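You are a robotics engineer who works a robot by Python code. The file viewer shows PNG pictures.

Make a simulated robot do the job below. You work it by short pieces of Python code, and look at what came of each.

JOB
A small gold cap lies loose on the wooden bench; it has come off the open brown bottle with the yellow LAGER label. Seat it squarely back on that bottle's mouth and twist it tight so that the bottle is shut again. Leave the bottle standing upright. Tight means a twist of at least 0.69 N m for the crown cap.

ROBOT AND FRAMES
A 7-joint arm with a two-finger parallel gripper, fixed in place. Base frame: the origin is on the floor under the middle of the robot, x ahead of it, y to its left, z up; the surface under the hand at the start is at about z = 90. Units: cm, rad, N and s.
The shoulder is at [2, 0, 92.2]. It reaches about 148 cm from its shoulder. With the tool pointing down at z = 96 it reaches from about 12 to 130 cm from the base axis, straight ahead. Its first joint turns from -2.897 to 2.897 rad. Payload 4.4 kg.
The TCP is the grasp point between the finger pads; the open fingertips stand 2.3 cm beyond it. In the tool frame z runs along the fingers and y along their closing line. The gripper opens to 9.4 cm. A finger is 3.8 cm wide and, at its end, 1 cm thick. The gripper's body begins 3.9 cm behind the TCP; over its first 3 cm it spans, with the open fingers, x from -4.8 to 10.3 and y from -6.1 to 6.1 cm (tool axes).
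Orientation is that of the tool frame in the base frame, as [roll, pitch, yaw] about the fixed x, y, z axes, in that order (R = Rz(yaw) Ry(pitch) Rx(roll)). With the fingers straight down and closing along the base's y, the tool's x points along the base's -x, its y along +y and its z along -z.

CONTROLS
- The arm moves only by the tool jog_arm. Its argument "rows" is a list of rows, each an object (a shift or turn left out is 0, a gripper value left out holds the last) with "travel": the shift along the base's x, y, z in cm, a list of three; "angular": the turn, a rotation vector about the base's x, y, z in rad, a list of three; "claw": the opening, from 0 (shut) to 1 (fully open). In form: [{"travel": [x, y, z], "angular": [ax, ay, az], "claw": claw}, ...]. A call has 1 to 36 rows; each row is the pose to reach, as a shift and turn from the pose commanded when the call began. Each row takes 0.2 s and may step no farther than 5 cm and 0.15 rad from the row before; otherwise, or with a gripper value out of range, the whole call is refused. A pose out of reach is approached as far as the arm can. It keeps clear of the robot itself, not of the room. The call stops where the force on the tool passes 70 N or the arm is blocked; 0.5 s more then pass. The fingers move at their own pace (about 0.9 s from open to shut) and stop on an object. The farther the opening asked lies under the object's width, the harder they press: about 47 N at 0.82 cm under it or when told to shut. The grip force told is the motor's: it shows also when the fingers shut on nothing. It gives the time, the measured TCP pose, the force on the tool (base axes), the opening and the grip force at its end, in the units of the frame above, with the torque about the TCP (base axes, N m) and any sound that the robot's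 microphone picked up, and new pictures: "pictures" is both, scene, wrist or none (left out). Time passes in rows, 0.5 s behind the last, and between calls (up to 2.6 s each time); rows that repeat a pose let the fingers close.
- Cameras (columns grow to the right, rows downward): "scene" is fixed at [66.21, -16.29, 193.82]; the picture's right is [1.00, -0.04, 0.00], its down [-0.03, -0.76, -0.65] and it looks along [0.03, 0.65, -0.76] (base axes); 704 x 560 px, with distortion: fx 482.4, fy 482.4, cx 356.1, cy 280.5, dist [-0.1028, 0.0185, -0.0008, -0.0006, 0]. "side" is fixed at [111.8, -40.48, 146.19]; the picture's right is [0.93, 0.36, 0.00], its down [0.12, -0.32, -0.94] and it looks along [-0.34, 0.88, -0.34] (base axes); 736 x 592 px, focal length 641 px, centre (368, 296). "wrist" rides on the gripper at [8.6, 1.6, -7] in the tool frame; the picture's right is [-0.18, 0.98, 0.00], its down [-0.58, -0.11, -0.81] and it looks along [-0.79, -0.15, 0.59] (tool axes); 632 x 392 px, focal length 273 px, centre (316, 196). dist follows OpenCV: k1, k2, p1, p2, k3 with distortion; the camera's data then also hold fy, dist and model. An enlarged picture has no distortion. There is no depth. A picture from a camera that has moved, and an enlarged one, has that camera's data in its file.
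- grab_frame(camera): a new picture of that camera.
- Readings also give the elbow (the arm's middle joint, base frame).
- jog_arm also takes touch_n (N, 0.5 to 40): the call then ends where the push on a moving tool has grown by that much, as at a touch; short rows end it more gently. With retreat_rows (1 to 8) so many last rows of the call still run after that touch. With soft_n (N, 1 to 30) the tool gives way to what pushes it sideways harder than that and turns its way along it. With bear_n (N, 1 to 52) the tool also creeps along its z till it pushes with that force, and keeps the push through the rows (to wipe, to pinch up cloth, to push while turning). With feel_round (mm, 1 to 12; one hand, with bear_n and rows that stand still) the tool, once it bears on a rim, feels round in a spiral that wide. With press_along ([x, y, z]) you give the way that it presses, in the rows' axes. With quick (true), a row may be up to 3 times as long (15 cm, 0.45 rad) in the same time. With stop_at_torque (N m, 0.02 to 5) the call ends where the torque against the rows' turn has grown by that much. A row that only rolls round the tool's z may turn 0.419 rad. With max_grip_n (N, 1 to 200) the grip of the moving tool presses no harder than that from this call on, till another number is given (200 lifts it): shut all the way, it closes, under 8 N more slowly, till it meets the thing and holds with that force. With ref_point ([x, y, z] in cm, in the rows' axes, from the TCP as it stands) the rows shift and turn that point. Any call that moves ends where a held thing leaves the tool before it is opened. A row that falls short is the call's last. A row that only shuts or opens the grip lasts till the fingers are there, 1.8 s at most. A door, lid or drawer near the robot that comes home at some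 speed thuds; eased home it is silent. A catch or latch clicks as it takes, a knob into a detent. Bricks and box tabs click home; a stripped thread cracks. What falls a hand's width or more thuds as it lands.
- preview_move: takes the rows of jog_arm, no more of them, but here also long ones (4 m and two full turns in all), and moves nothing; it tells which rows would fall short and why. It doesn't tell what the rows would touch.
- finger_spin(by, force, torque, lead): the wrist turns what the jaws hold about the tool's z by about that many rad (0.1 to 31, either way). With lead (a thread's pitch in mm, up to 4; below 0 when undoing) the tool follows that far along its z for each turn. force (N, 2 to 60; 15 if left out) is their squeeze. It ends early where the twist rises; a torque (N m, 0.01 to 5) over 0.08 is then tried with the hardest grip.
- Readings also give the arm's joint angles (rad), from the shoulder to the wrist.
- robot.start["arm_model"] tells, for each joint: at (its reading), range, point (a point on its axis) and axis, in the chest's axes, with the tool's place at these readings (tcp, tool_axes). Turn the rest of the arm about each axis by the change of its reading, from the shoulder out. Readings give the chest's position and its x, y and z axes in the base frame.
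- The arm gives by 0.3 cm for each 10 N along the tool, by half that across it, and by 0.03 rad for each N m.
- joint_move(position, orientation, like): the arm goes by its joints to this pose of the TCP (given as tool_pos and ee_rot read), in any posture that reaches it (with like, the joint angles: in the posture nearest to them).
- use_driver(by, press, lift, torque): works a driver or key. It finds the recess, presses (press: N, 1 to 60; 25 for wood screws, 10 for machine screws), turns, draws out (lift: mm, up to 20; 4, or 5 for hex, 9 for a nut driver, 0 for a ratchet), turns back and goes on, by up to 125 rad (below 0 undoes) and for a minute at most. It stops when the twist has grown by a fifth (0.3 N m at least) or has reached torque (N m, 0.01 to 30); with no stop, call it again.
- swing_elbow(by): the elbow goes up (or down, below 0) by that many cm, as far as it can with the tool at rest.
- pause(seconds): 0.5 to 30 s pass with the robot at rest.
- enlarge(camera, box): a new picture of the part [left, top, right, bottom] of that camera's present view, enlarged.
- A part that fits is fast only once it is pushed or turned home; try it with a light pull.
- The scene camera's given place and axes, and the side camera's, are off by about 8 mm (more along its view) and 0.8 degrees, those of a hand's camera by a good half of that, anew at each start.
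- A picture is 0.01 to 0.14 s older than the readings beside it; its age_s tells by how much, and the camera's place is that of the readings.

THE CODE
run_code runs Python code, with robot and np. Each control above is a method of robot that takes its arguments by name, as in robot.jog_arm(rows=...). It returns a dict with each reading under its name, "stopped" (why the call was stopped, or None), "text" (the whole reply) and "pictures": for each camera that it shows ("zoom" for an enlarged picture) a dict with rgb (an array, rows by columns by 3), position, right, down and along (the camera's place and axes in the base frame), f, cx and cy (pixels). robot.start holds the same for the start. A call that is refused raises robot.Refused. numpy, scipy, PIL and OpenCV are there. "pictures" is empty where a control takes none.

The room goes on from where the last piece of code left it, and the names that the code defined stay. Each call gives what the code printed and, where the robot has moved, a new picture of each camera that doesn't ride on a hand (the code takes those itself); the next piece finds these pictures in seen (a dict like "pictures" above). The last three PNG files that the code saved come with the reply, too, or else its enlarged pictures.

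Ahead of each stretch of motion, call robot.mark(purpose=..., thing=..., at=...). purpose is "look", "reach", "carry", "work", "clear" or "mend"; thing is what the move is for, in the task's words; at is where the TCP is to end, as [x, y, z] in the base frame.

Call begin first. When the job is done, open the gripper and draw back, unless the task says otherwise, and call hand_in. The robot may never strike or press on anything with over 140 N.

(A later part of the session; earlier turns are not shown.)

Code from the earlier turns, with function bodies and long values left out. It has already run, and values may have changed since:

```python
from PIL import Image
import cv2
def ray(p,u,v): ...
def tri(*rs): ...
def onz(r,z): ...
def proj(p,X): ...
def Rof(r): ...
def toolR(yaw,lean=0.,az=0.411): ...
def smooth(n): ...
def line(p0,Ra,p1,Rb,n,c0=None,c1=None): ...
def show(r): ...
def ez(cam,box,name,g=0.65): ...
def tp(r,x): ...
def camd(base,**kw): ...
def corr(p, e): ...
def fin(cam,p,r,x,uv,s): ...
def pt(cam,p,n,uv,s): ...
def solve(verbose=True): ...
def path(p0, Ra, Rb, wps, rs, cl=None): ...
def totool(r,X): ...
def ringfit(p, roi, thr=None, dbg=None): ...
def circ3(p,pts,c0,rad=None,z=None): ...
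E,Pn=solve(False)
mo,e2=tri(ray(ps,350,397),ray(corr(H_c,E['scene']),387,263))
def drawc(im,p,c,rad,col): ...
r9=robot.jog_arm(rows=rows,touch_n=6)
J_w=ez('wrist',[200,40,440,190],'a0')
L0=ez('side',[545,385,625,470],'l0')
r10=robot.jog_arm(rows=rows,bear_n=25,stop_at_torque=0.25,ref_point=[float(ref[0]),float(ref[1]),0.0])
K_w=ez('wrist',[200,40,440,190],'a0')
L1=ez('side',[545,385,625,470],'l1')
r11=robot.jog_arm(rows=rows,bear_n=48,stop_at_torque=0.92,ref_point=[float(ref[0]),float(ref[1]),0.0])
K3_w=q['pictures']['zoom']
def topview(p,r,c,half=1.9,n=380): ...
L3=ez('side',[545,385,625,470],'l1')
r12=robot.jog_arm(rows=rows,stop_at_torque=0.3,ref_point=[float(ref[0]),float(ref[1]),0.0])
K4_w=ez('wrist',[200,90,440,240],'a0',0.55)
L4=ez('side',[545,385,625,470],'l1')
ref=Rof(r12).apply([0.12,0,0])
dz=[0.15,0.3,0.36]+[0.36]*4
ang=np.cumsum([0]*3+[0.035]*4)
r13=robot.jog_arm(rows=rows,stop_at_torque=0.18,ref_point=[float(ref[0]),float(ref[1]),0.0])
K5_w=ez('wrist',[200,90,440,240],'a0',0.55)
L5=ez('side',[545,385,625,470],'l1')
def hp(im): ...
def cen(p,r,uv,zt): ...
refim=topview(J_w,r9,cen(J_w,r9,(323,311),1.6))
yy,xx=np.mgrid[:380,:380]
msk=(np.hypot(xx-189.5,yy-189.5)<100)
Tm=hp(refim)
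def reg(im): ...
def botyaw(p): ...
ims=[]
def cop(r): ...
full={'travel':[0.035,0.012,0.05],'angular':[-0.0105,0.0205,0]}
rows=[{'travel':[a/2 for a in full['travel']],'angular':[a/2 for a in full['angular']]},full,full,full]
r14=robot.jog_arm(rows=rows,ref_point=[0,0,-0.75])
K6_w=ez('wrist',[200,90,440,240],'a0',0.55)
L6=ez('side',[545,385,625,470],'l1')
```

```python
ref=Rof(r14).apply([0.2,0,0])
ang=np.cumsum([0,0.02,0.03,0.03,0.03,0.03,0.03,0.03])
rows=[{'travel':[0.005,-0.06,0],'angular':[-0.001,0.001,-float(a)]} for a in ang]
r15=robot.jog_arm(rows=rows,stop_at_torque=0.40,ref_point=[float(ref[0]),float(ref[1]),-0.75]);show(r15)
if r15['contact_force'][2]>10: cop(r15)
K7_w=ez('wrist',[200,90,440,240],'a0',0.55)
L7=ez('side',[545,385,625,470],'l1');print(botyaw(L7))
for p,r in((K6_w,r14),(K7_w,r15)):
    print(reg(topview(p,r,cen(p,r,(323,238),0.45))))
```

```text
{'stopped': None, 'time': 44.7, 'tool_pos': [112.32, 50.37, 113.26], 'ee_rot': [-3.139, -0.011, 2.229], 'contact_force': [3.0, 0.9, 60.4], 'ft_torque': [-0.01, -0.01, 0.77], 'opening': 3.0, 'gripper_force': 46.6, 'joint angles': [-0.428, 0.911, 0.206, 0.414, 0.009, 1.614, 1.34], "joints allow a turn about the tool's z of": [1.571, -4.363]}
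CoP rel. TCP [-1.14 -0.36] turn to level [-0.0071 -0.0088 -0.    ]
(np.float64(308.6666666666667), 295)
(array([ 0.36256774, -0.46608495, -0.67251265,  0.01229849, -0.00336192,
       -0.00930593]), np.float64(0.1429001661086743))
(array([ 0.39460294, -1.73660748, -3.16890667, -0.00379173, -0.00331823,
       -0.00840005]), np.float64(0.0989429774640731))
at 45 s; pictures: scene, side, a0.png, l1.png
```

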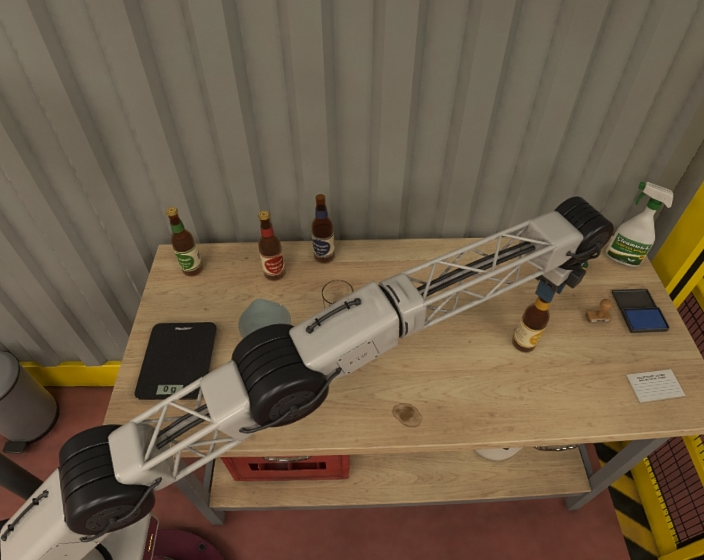

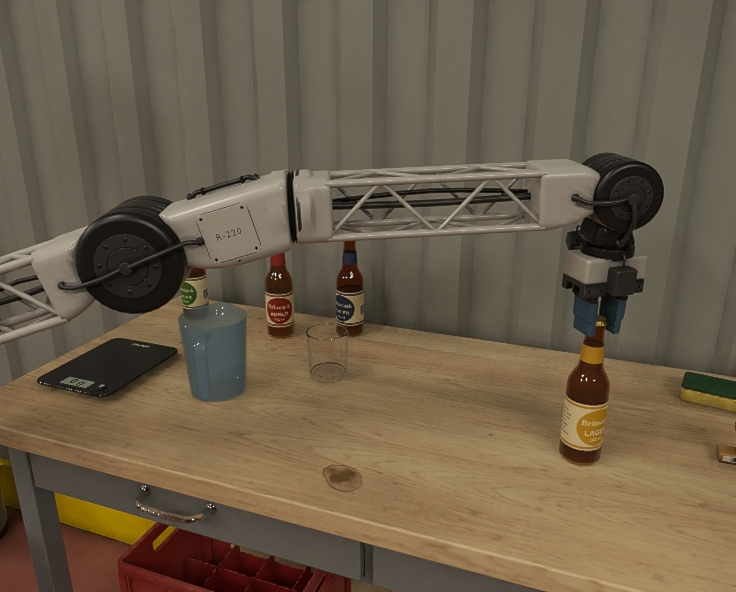

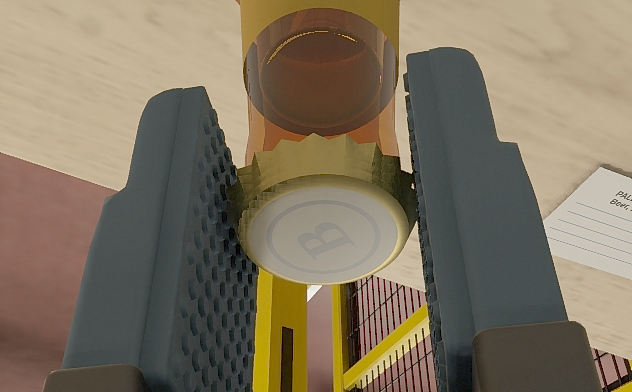

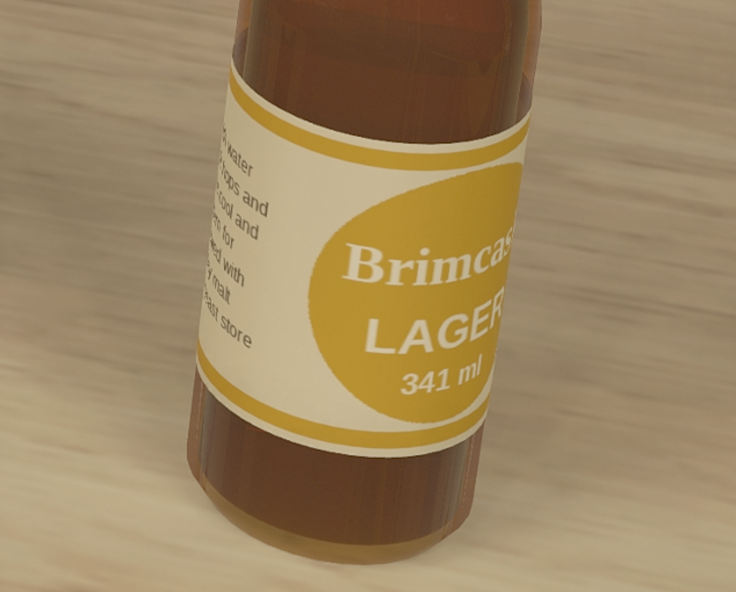

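```python
full=np.array([-0.2,-0.12,1.8]);fa=np.array([0.003,-0.023,0.02])
rows=[{'travel':[float(a) for a in full*s],'angular':[float(fa[0]*s),float(fa[1]*s),float(fa[2]*min(1,1.5*s))]} for s in (0.12,0.32,0.55,0.77,0.93,1.0)]
robot.mark(purpose='clear',thing='small gold cap',at=[112.3,50.4,113.3])
r16=robot.jog_arm(rows=rows);show(r16)
K8_w=ez('wrist',[200,90,440,240],'a0',0.55)
L8=ez('side',[545,385,625,470],'l1');print(botyaw(L8))
print(reg(topview(K8_w,r16,cen(K8_w,r16,(323,238),0.45))))
```

```text
{'stopped': None, 'time': 45.9, 'tool_pos': [112.3, 50.37, 113.27], 'ee_rot': [3.136, 0.003, 2.225], 'contact_force': [1.6, 1.4, 32.5], 'ft_torque': [0.03, 0.22, 0.22], 'opening': 3.0, 'gripper_force': 46.6, 'joint angles': [-0.428, 0.901, 0.211, 0.424, 0.0, 1.6, 1.344], "joints allow a turn about the tool's z of": [1.571, -4.363]}
(np.float64(306.93333333333334), 295)
(array([ 4.07511370e-01, -1.48004154e+00, -1.82072890e+00,  9.50288332e-03,
        1.40646318e-03, -8.03450037e-03]), np.float64(0.09122365677901911))
at 46 s; pictures: scene, side, a0.png, l1.png
```

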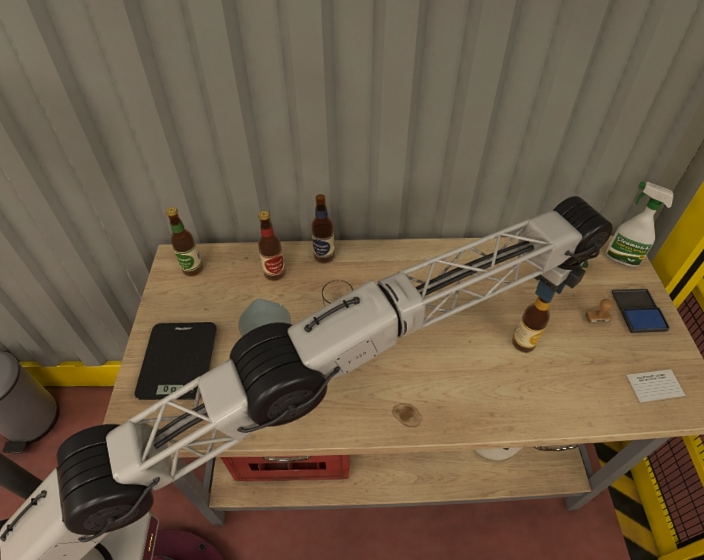

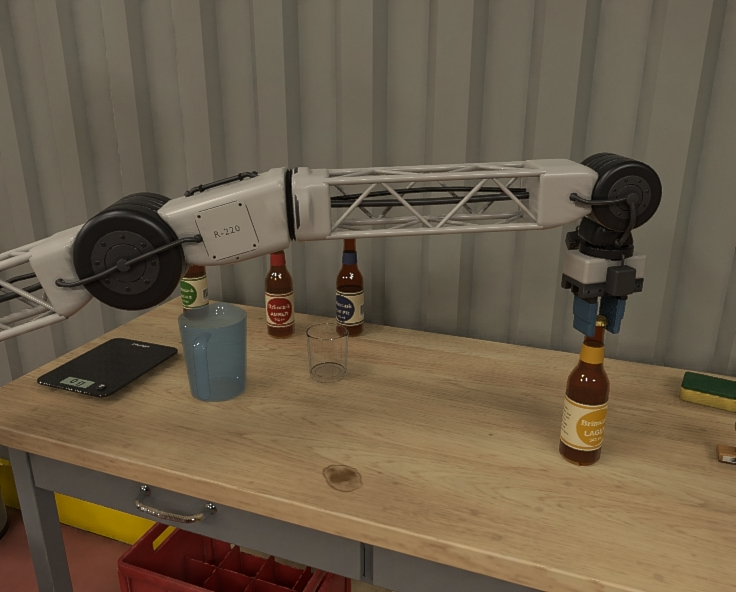

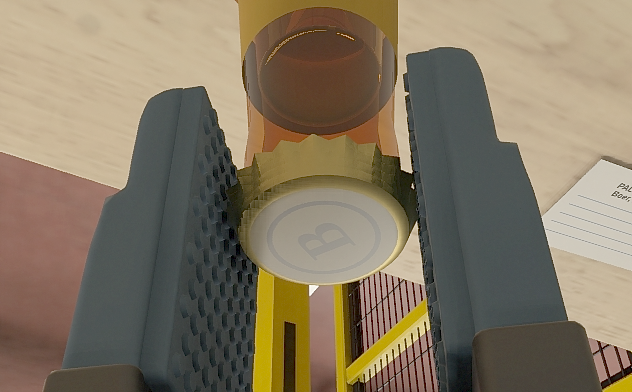

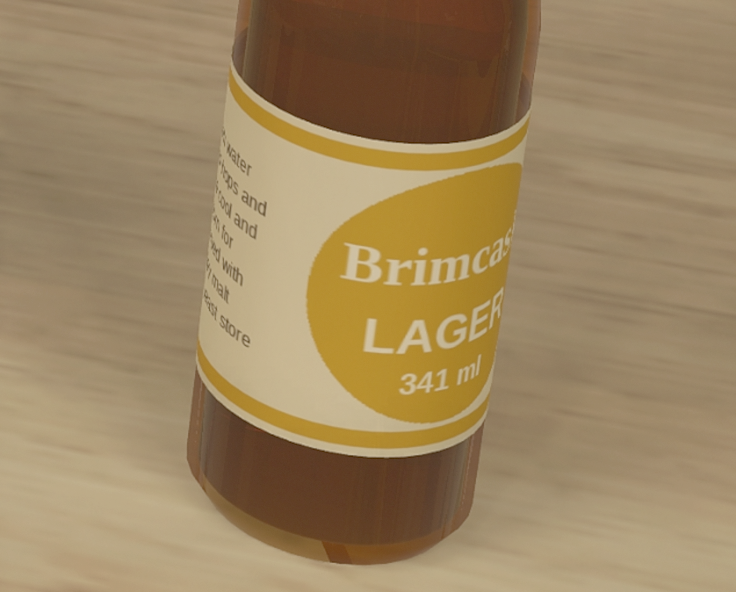

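```python
full=np.array([-0.15,-0.08,1.95]);fa=np.array([0.002,-0.003,0.006])
rows=[{'travel':[float(a) for a in full*s],'angular':[float(a) for a in fa*s]} for s in (0.2,0.48,0.75,0.93,1.0)]
r17=robot.jog_arm(rows=rows);show(r17)
L9=ez('side',[545,385,625,470],'l1');print(botyaw(L9))
K9_w=ez('wrist',[200,90,440,240],'a0',0.55)
print(reg(topview(K9_w,r17,cen(K9_w,r17,(323,238),0.45))))
```

```text
{'stopped': None, 'time': 47.7, 'tool_pos': [112.22, 50.33, 113.28], 'ee_rot': [3.135, 0.004, 2.223], 'contact_force': [0.1, 0.2, -4.3], 'ft_torque': [-0.01, -0.06, 0.0], 'opening': 3.0, 'gripper_force': 47.5, 'joint angles': [-0.429, 0.894, 0.213, 0.431, -0.003, 1.595, 1.347], "joints allow a turn about the tool's z of": [1.571, -4.363]}
(np.float64(305.0), 295)
(array([ 4.06921475e-01, -1.00471329e+00, -3.18213510e+00,  1.50329909e-02,
       -8.53927635e-04, -5.16258647e-03]), np.float64(0.09524771872938531))
at 48 s; pictures: scene, side, l1.png, a0.png
```

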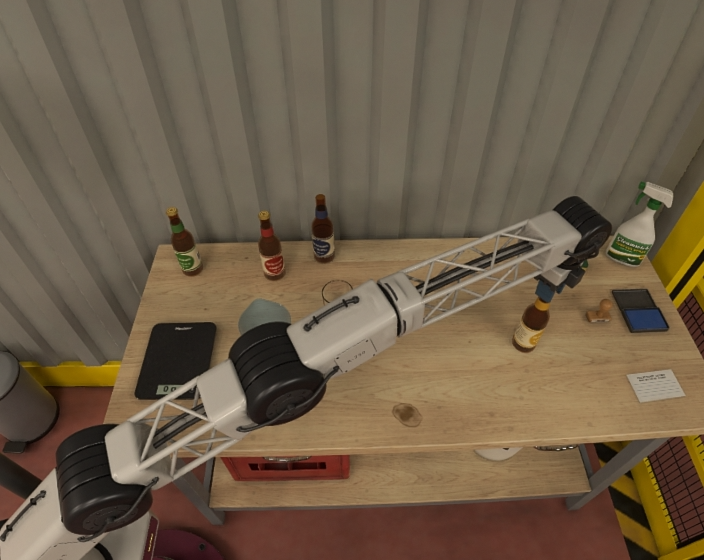

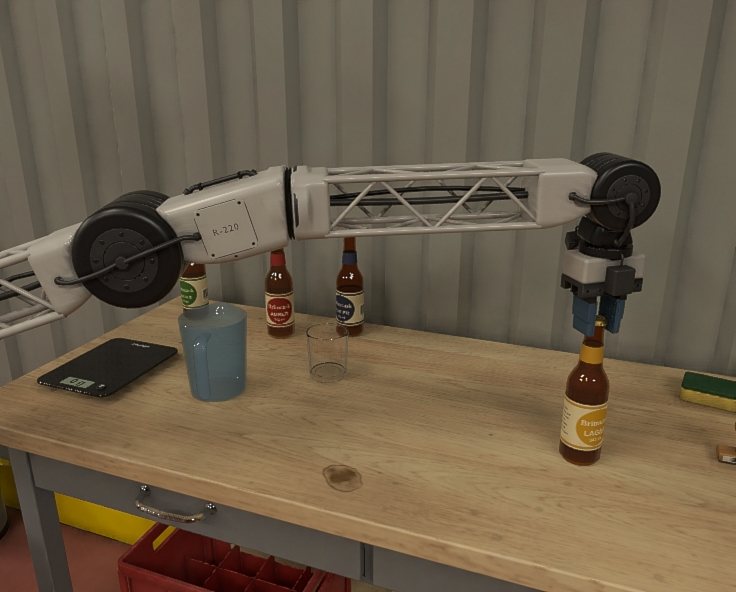

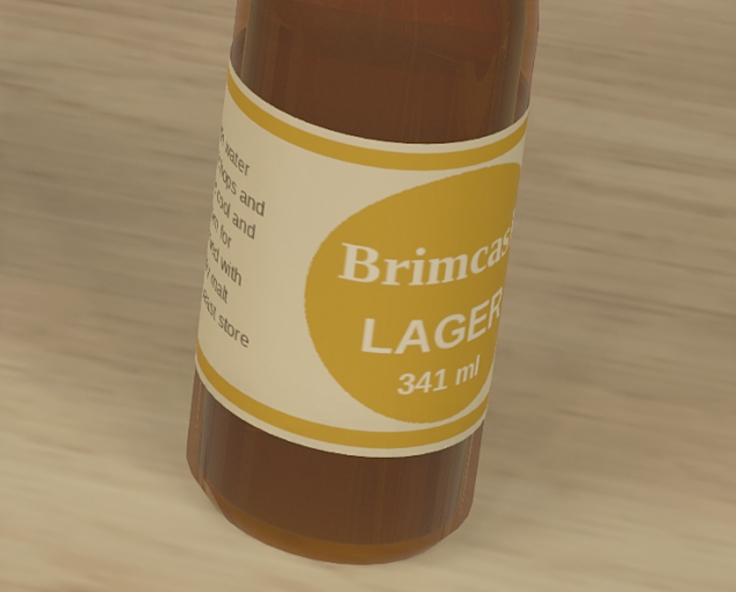

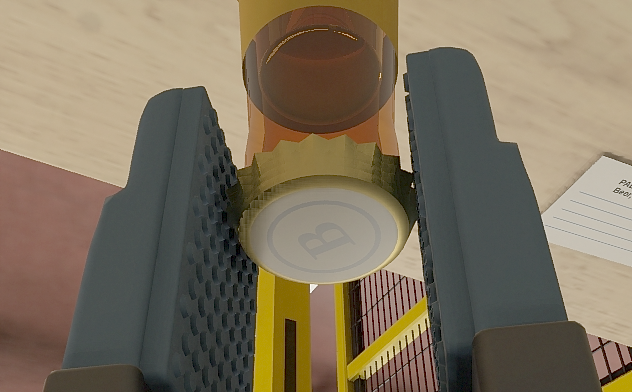

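```python
ref=Rof(r17).apply([0.25,0,0])
rows=[{'travel':[0.05*s,0.02*s,-z],'angular':[0,0,0.35*s]} for s,z in ((0.15,0),(0.5,0),(0.85,0.03),(1,0.15),(1,0.25))]
rows.append({**rows[-1],'claw':0.65})
robot.mark(purpose='clear',thing='brown bottle with the yellow LAGER label',at=[102,45,123])
r18=robot.jog_arm(rows=rows,ref_point=[float(ref[0]),float(ref[1]),-0.75]);show(r18)
if r18['opening']>5:
    p0=np.array(r18['tool_pos'])
    rows=path(p0,Rof(r18),Rof(r18),[(2,p0+[0,0,2.0]),(4,p0+[-0.6,-0.3,5.0]),(7,p0+[-6,-3,8.3]),(10,np.array([102,45,123.]))],[(0,0),(1,1)],[(0,0.65),(6,1.0)])
    pv=robot.preview_move(rows=rows);print(pv['text'])
    if 'every row' in pv['text']:
        r19=robot.jog_arm(rows=rows);show(r19)
Z1=ez('side',[572,296,628,346],'a0')
Z2=ez('scene',[528,272,568,304],'a1')
Z3=ez('side',[510,300,690,485],'a2')
```

```text
{'stopped': None, 'time': 50.0, 'tool_pos': [112.3, 50.34, 113.17], 'ee_rot': [3.133, 0.003, 2.575], 'contact_force': [-0.9, 0.3, 0.9], 'ft_torque': [0.02, 0.01, 0.01], 'opening': 6.07, 'gripper_force': 0.0, 'joint angles': [-0.428, 0.894, 0.211, 0.438, 0.002, 1.588, 0.993], "joints allow a turn about the tool's z of": [1.92, -4.014]}
max step 2.65 0.0
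every row is in reach
{'stopped': None, 'time': 52.5, 'tool_pos': [101.89, 44.87, 122.83], 'ee_rot': [3.133, 0.003, 2.575], 'contact_force': [-0.7, -0.2, 0.9], 'ft_torque': [0.03, 0.0, 0.0], 'opening': 9.39, 'gripper_force': 0.1, 'joint angles': [-0.422, 0.564, 0.291, 0.773, 0.002, 1.503, 0.988], "joints allow a turn about the tool's z of": [1.92, -3.84]}
at 52 s; pictures: scene, side, a0.png, a1.png, a2.png
```

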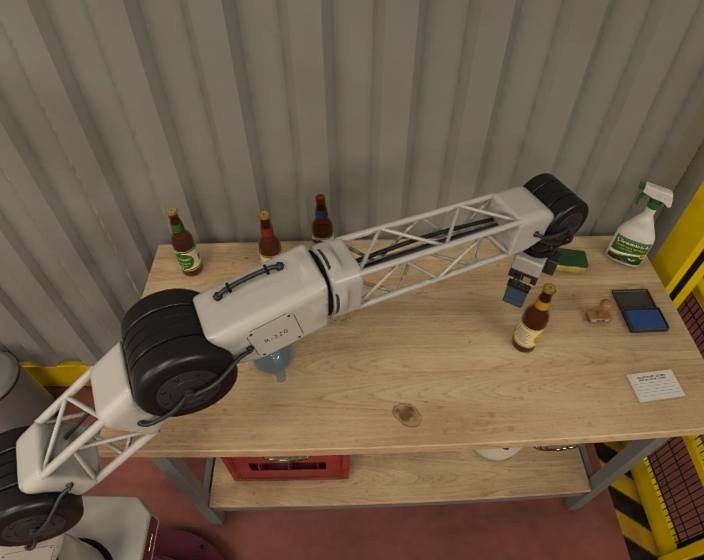

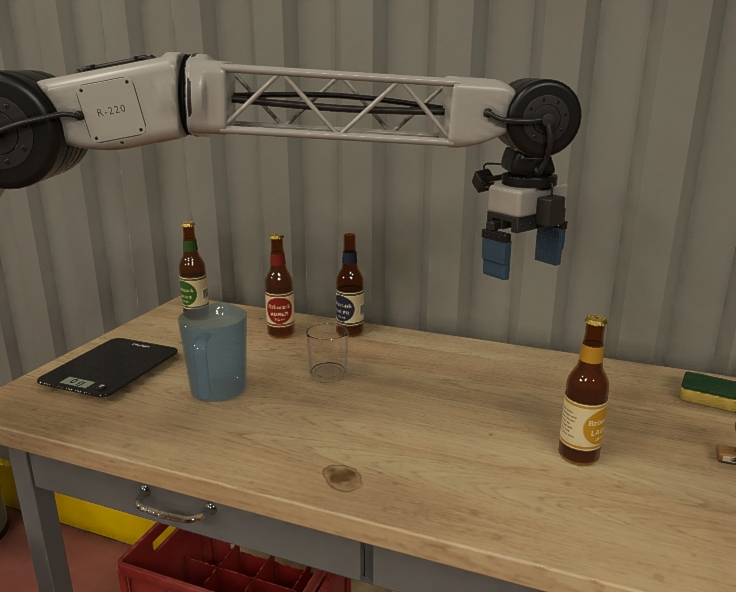

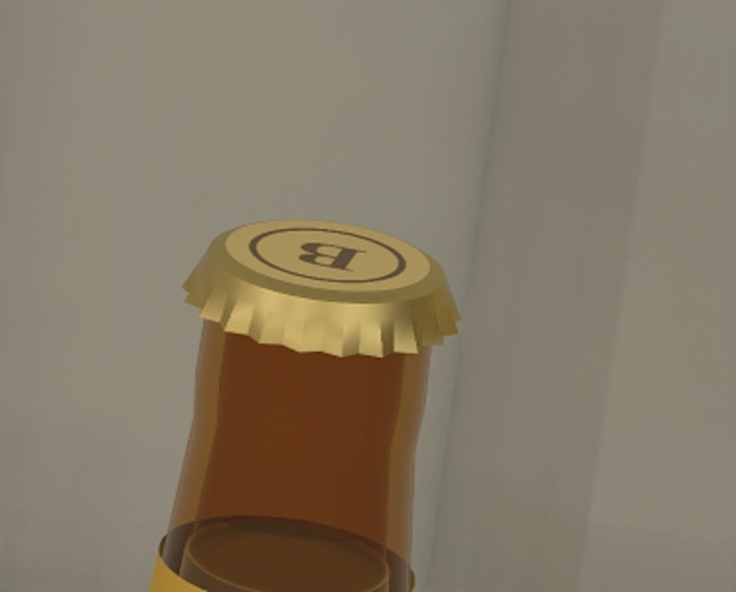

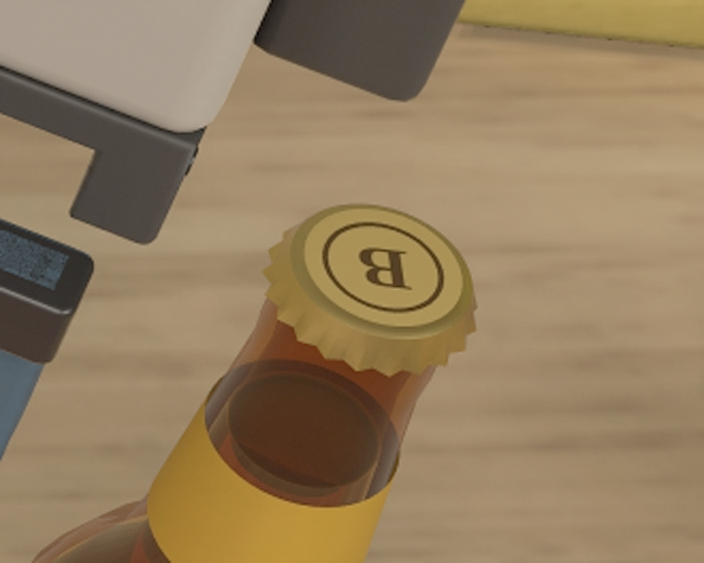

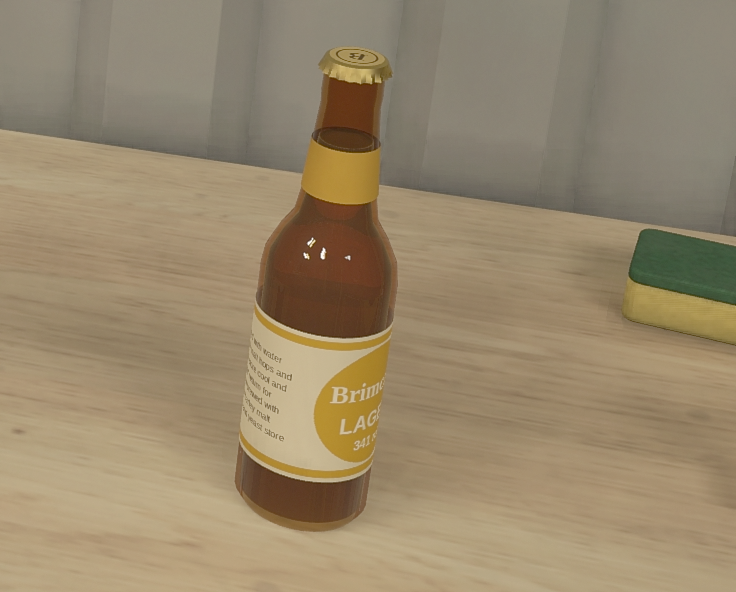

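```python
cf,e=tri(ray(corr(Z1,E['side']),327,255.5),ray(corr(Z2,E['scene']),383.5,267));print('cap top',cf,'above mouth',cf[2]-mo[2],'bottle moved',np.linalg.norm((cf-Pn['mouth'])[:2]))
LA=ez('side',[545,385,625,470],'l1');print(botyaw(LA))
def yawL(L):
    xd,yd=botyaw(L);row=L['rgb'][285:291].astype(float).mean(0);g=np.abs(np.diff(cv2.GaussianBlur(row[None],(0,0),1)[0],axis=0)).sum(1)
    xl=190+np.argmax(g[190:228]);xr=495+np.argmax(g[495:530]);return xl,xr,xd,np.arcsin((xd-(xl+xr)/2+2)/((xr-xl)/2))
for L in (L0,L9,LA): print(yawL(L))
R_s=ez('side',[262,226,292,250],'b0');R_c=ez('side',[582,310,612,334],'b1')
Image.fromarray(np.hstack([np.array(Image.open('b0.png')),np.array(Image.open('b1.png'))])).save('b1.png')
```

```text
cap top [112.17237171  50.30252678 112.91362492] above mouth 0.23930900718654868 bottle moved 4.652298022780373
(np.float64(354.8666666666667), 312)
(np.int64(213), np.int64(503), np.float64(404.1333333333333), np.float64(0.3383743075467783))
(np.int64(225), np.int64(498), np.float64(305.0), np.float64(-0.4107176524291893))
(np.int64(212), np.int64(496), np.float64(354.8666666666667), np.float64(0.020189164924558616))
at 52 s; pictures: l1.png, b0.png, b1.png
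```

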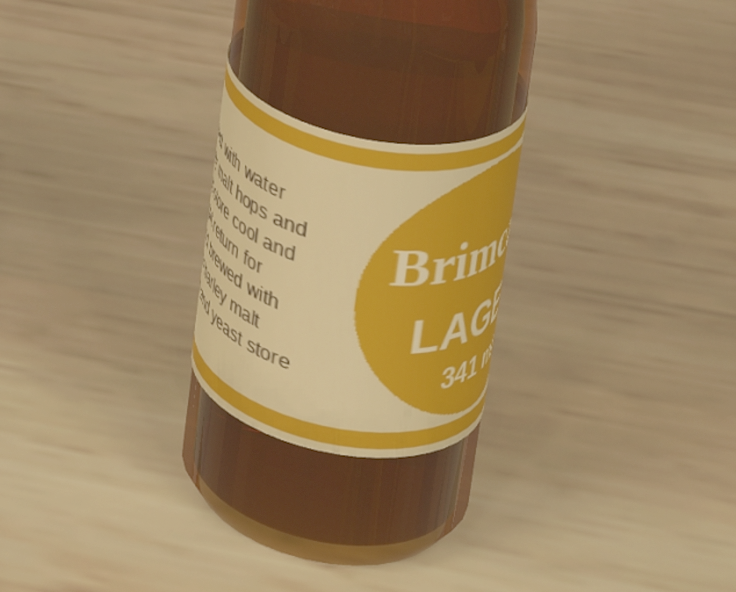

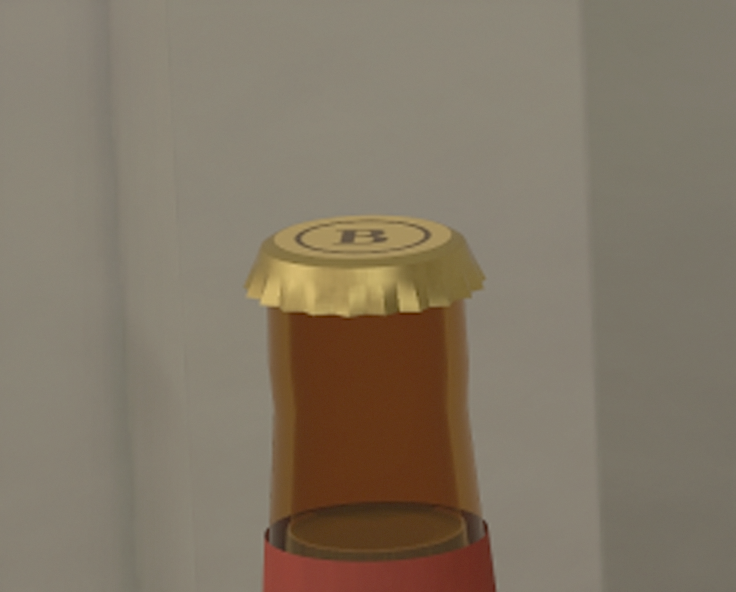

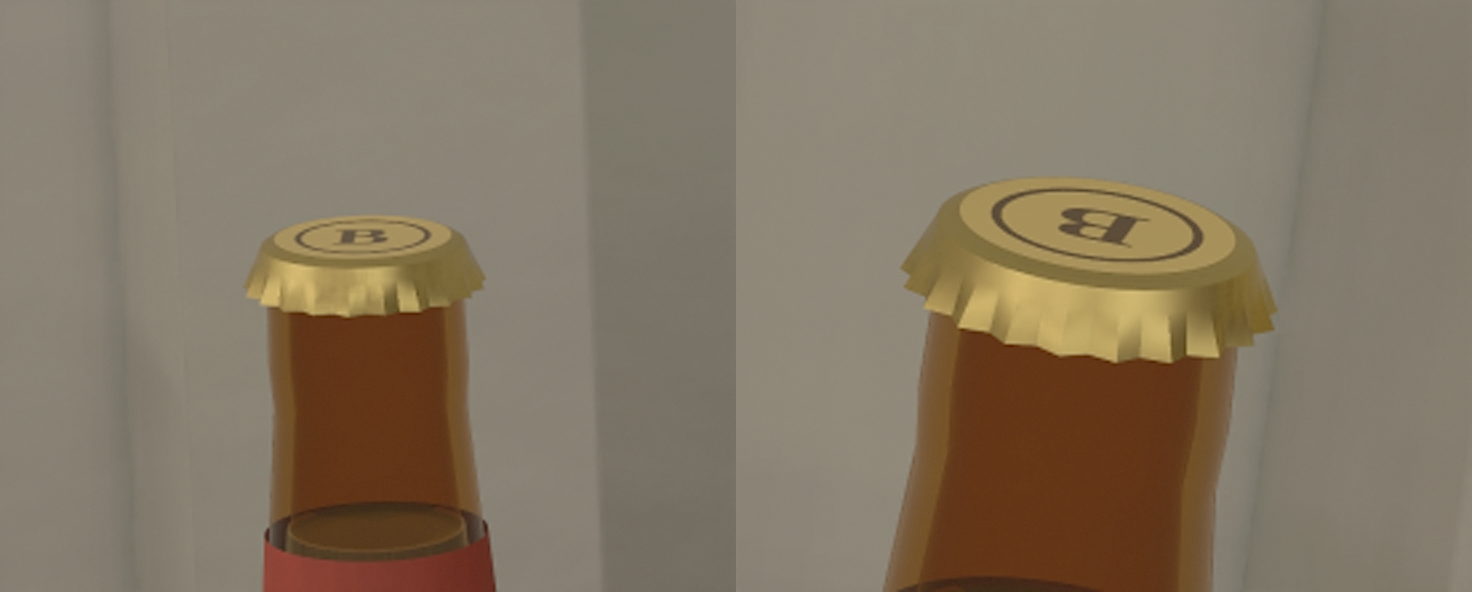

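Request:
hand_in()

```text
Handed in.
```

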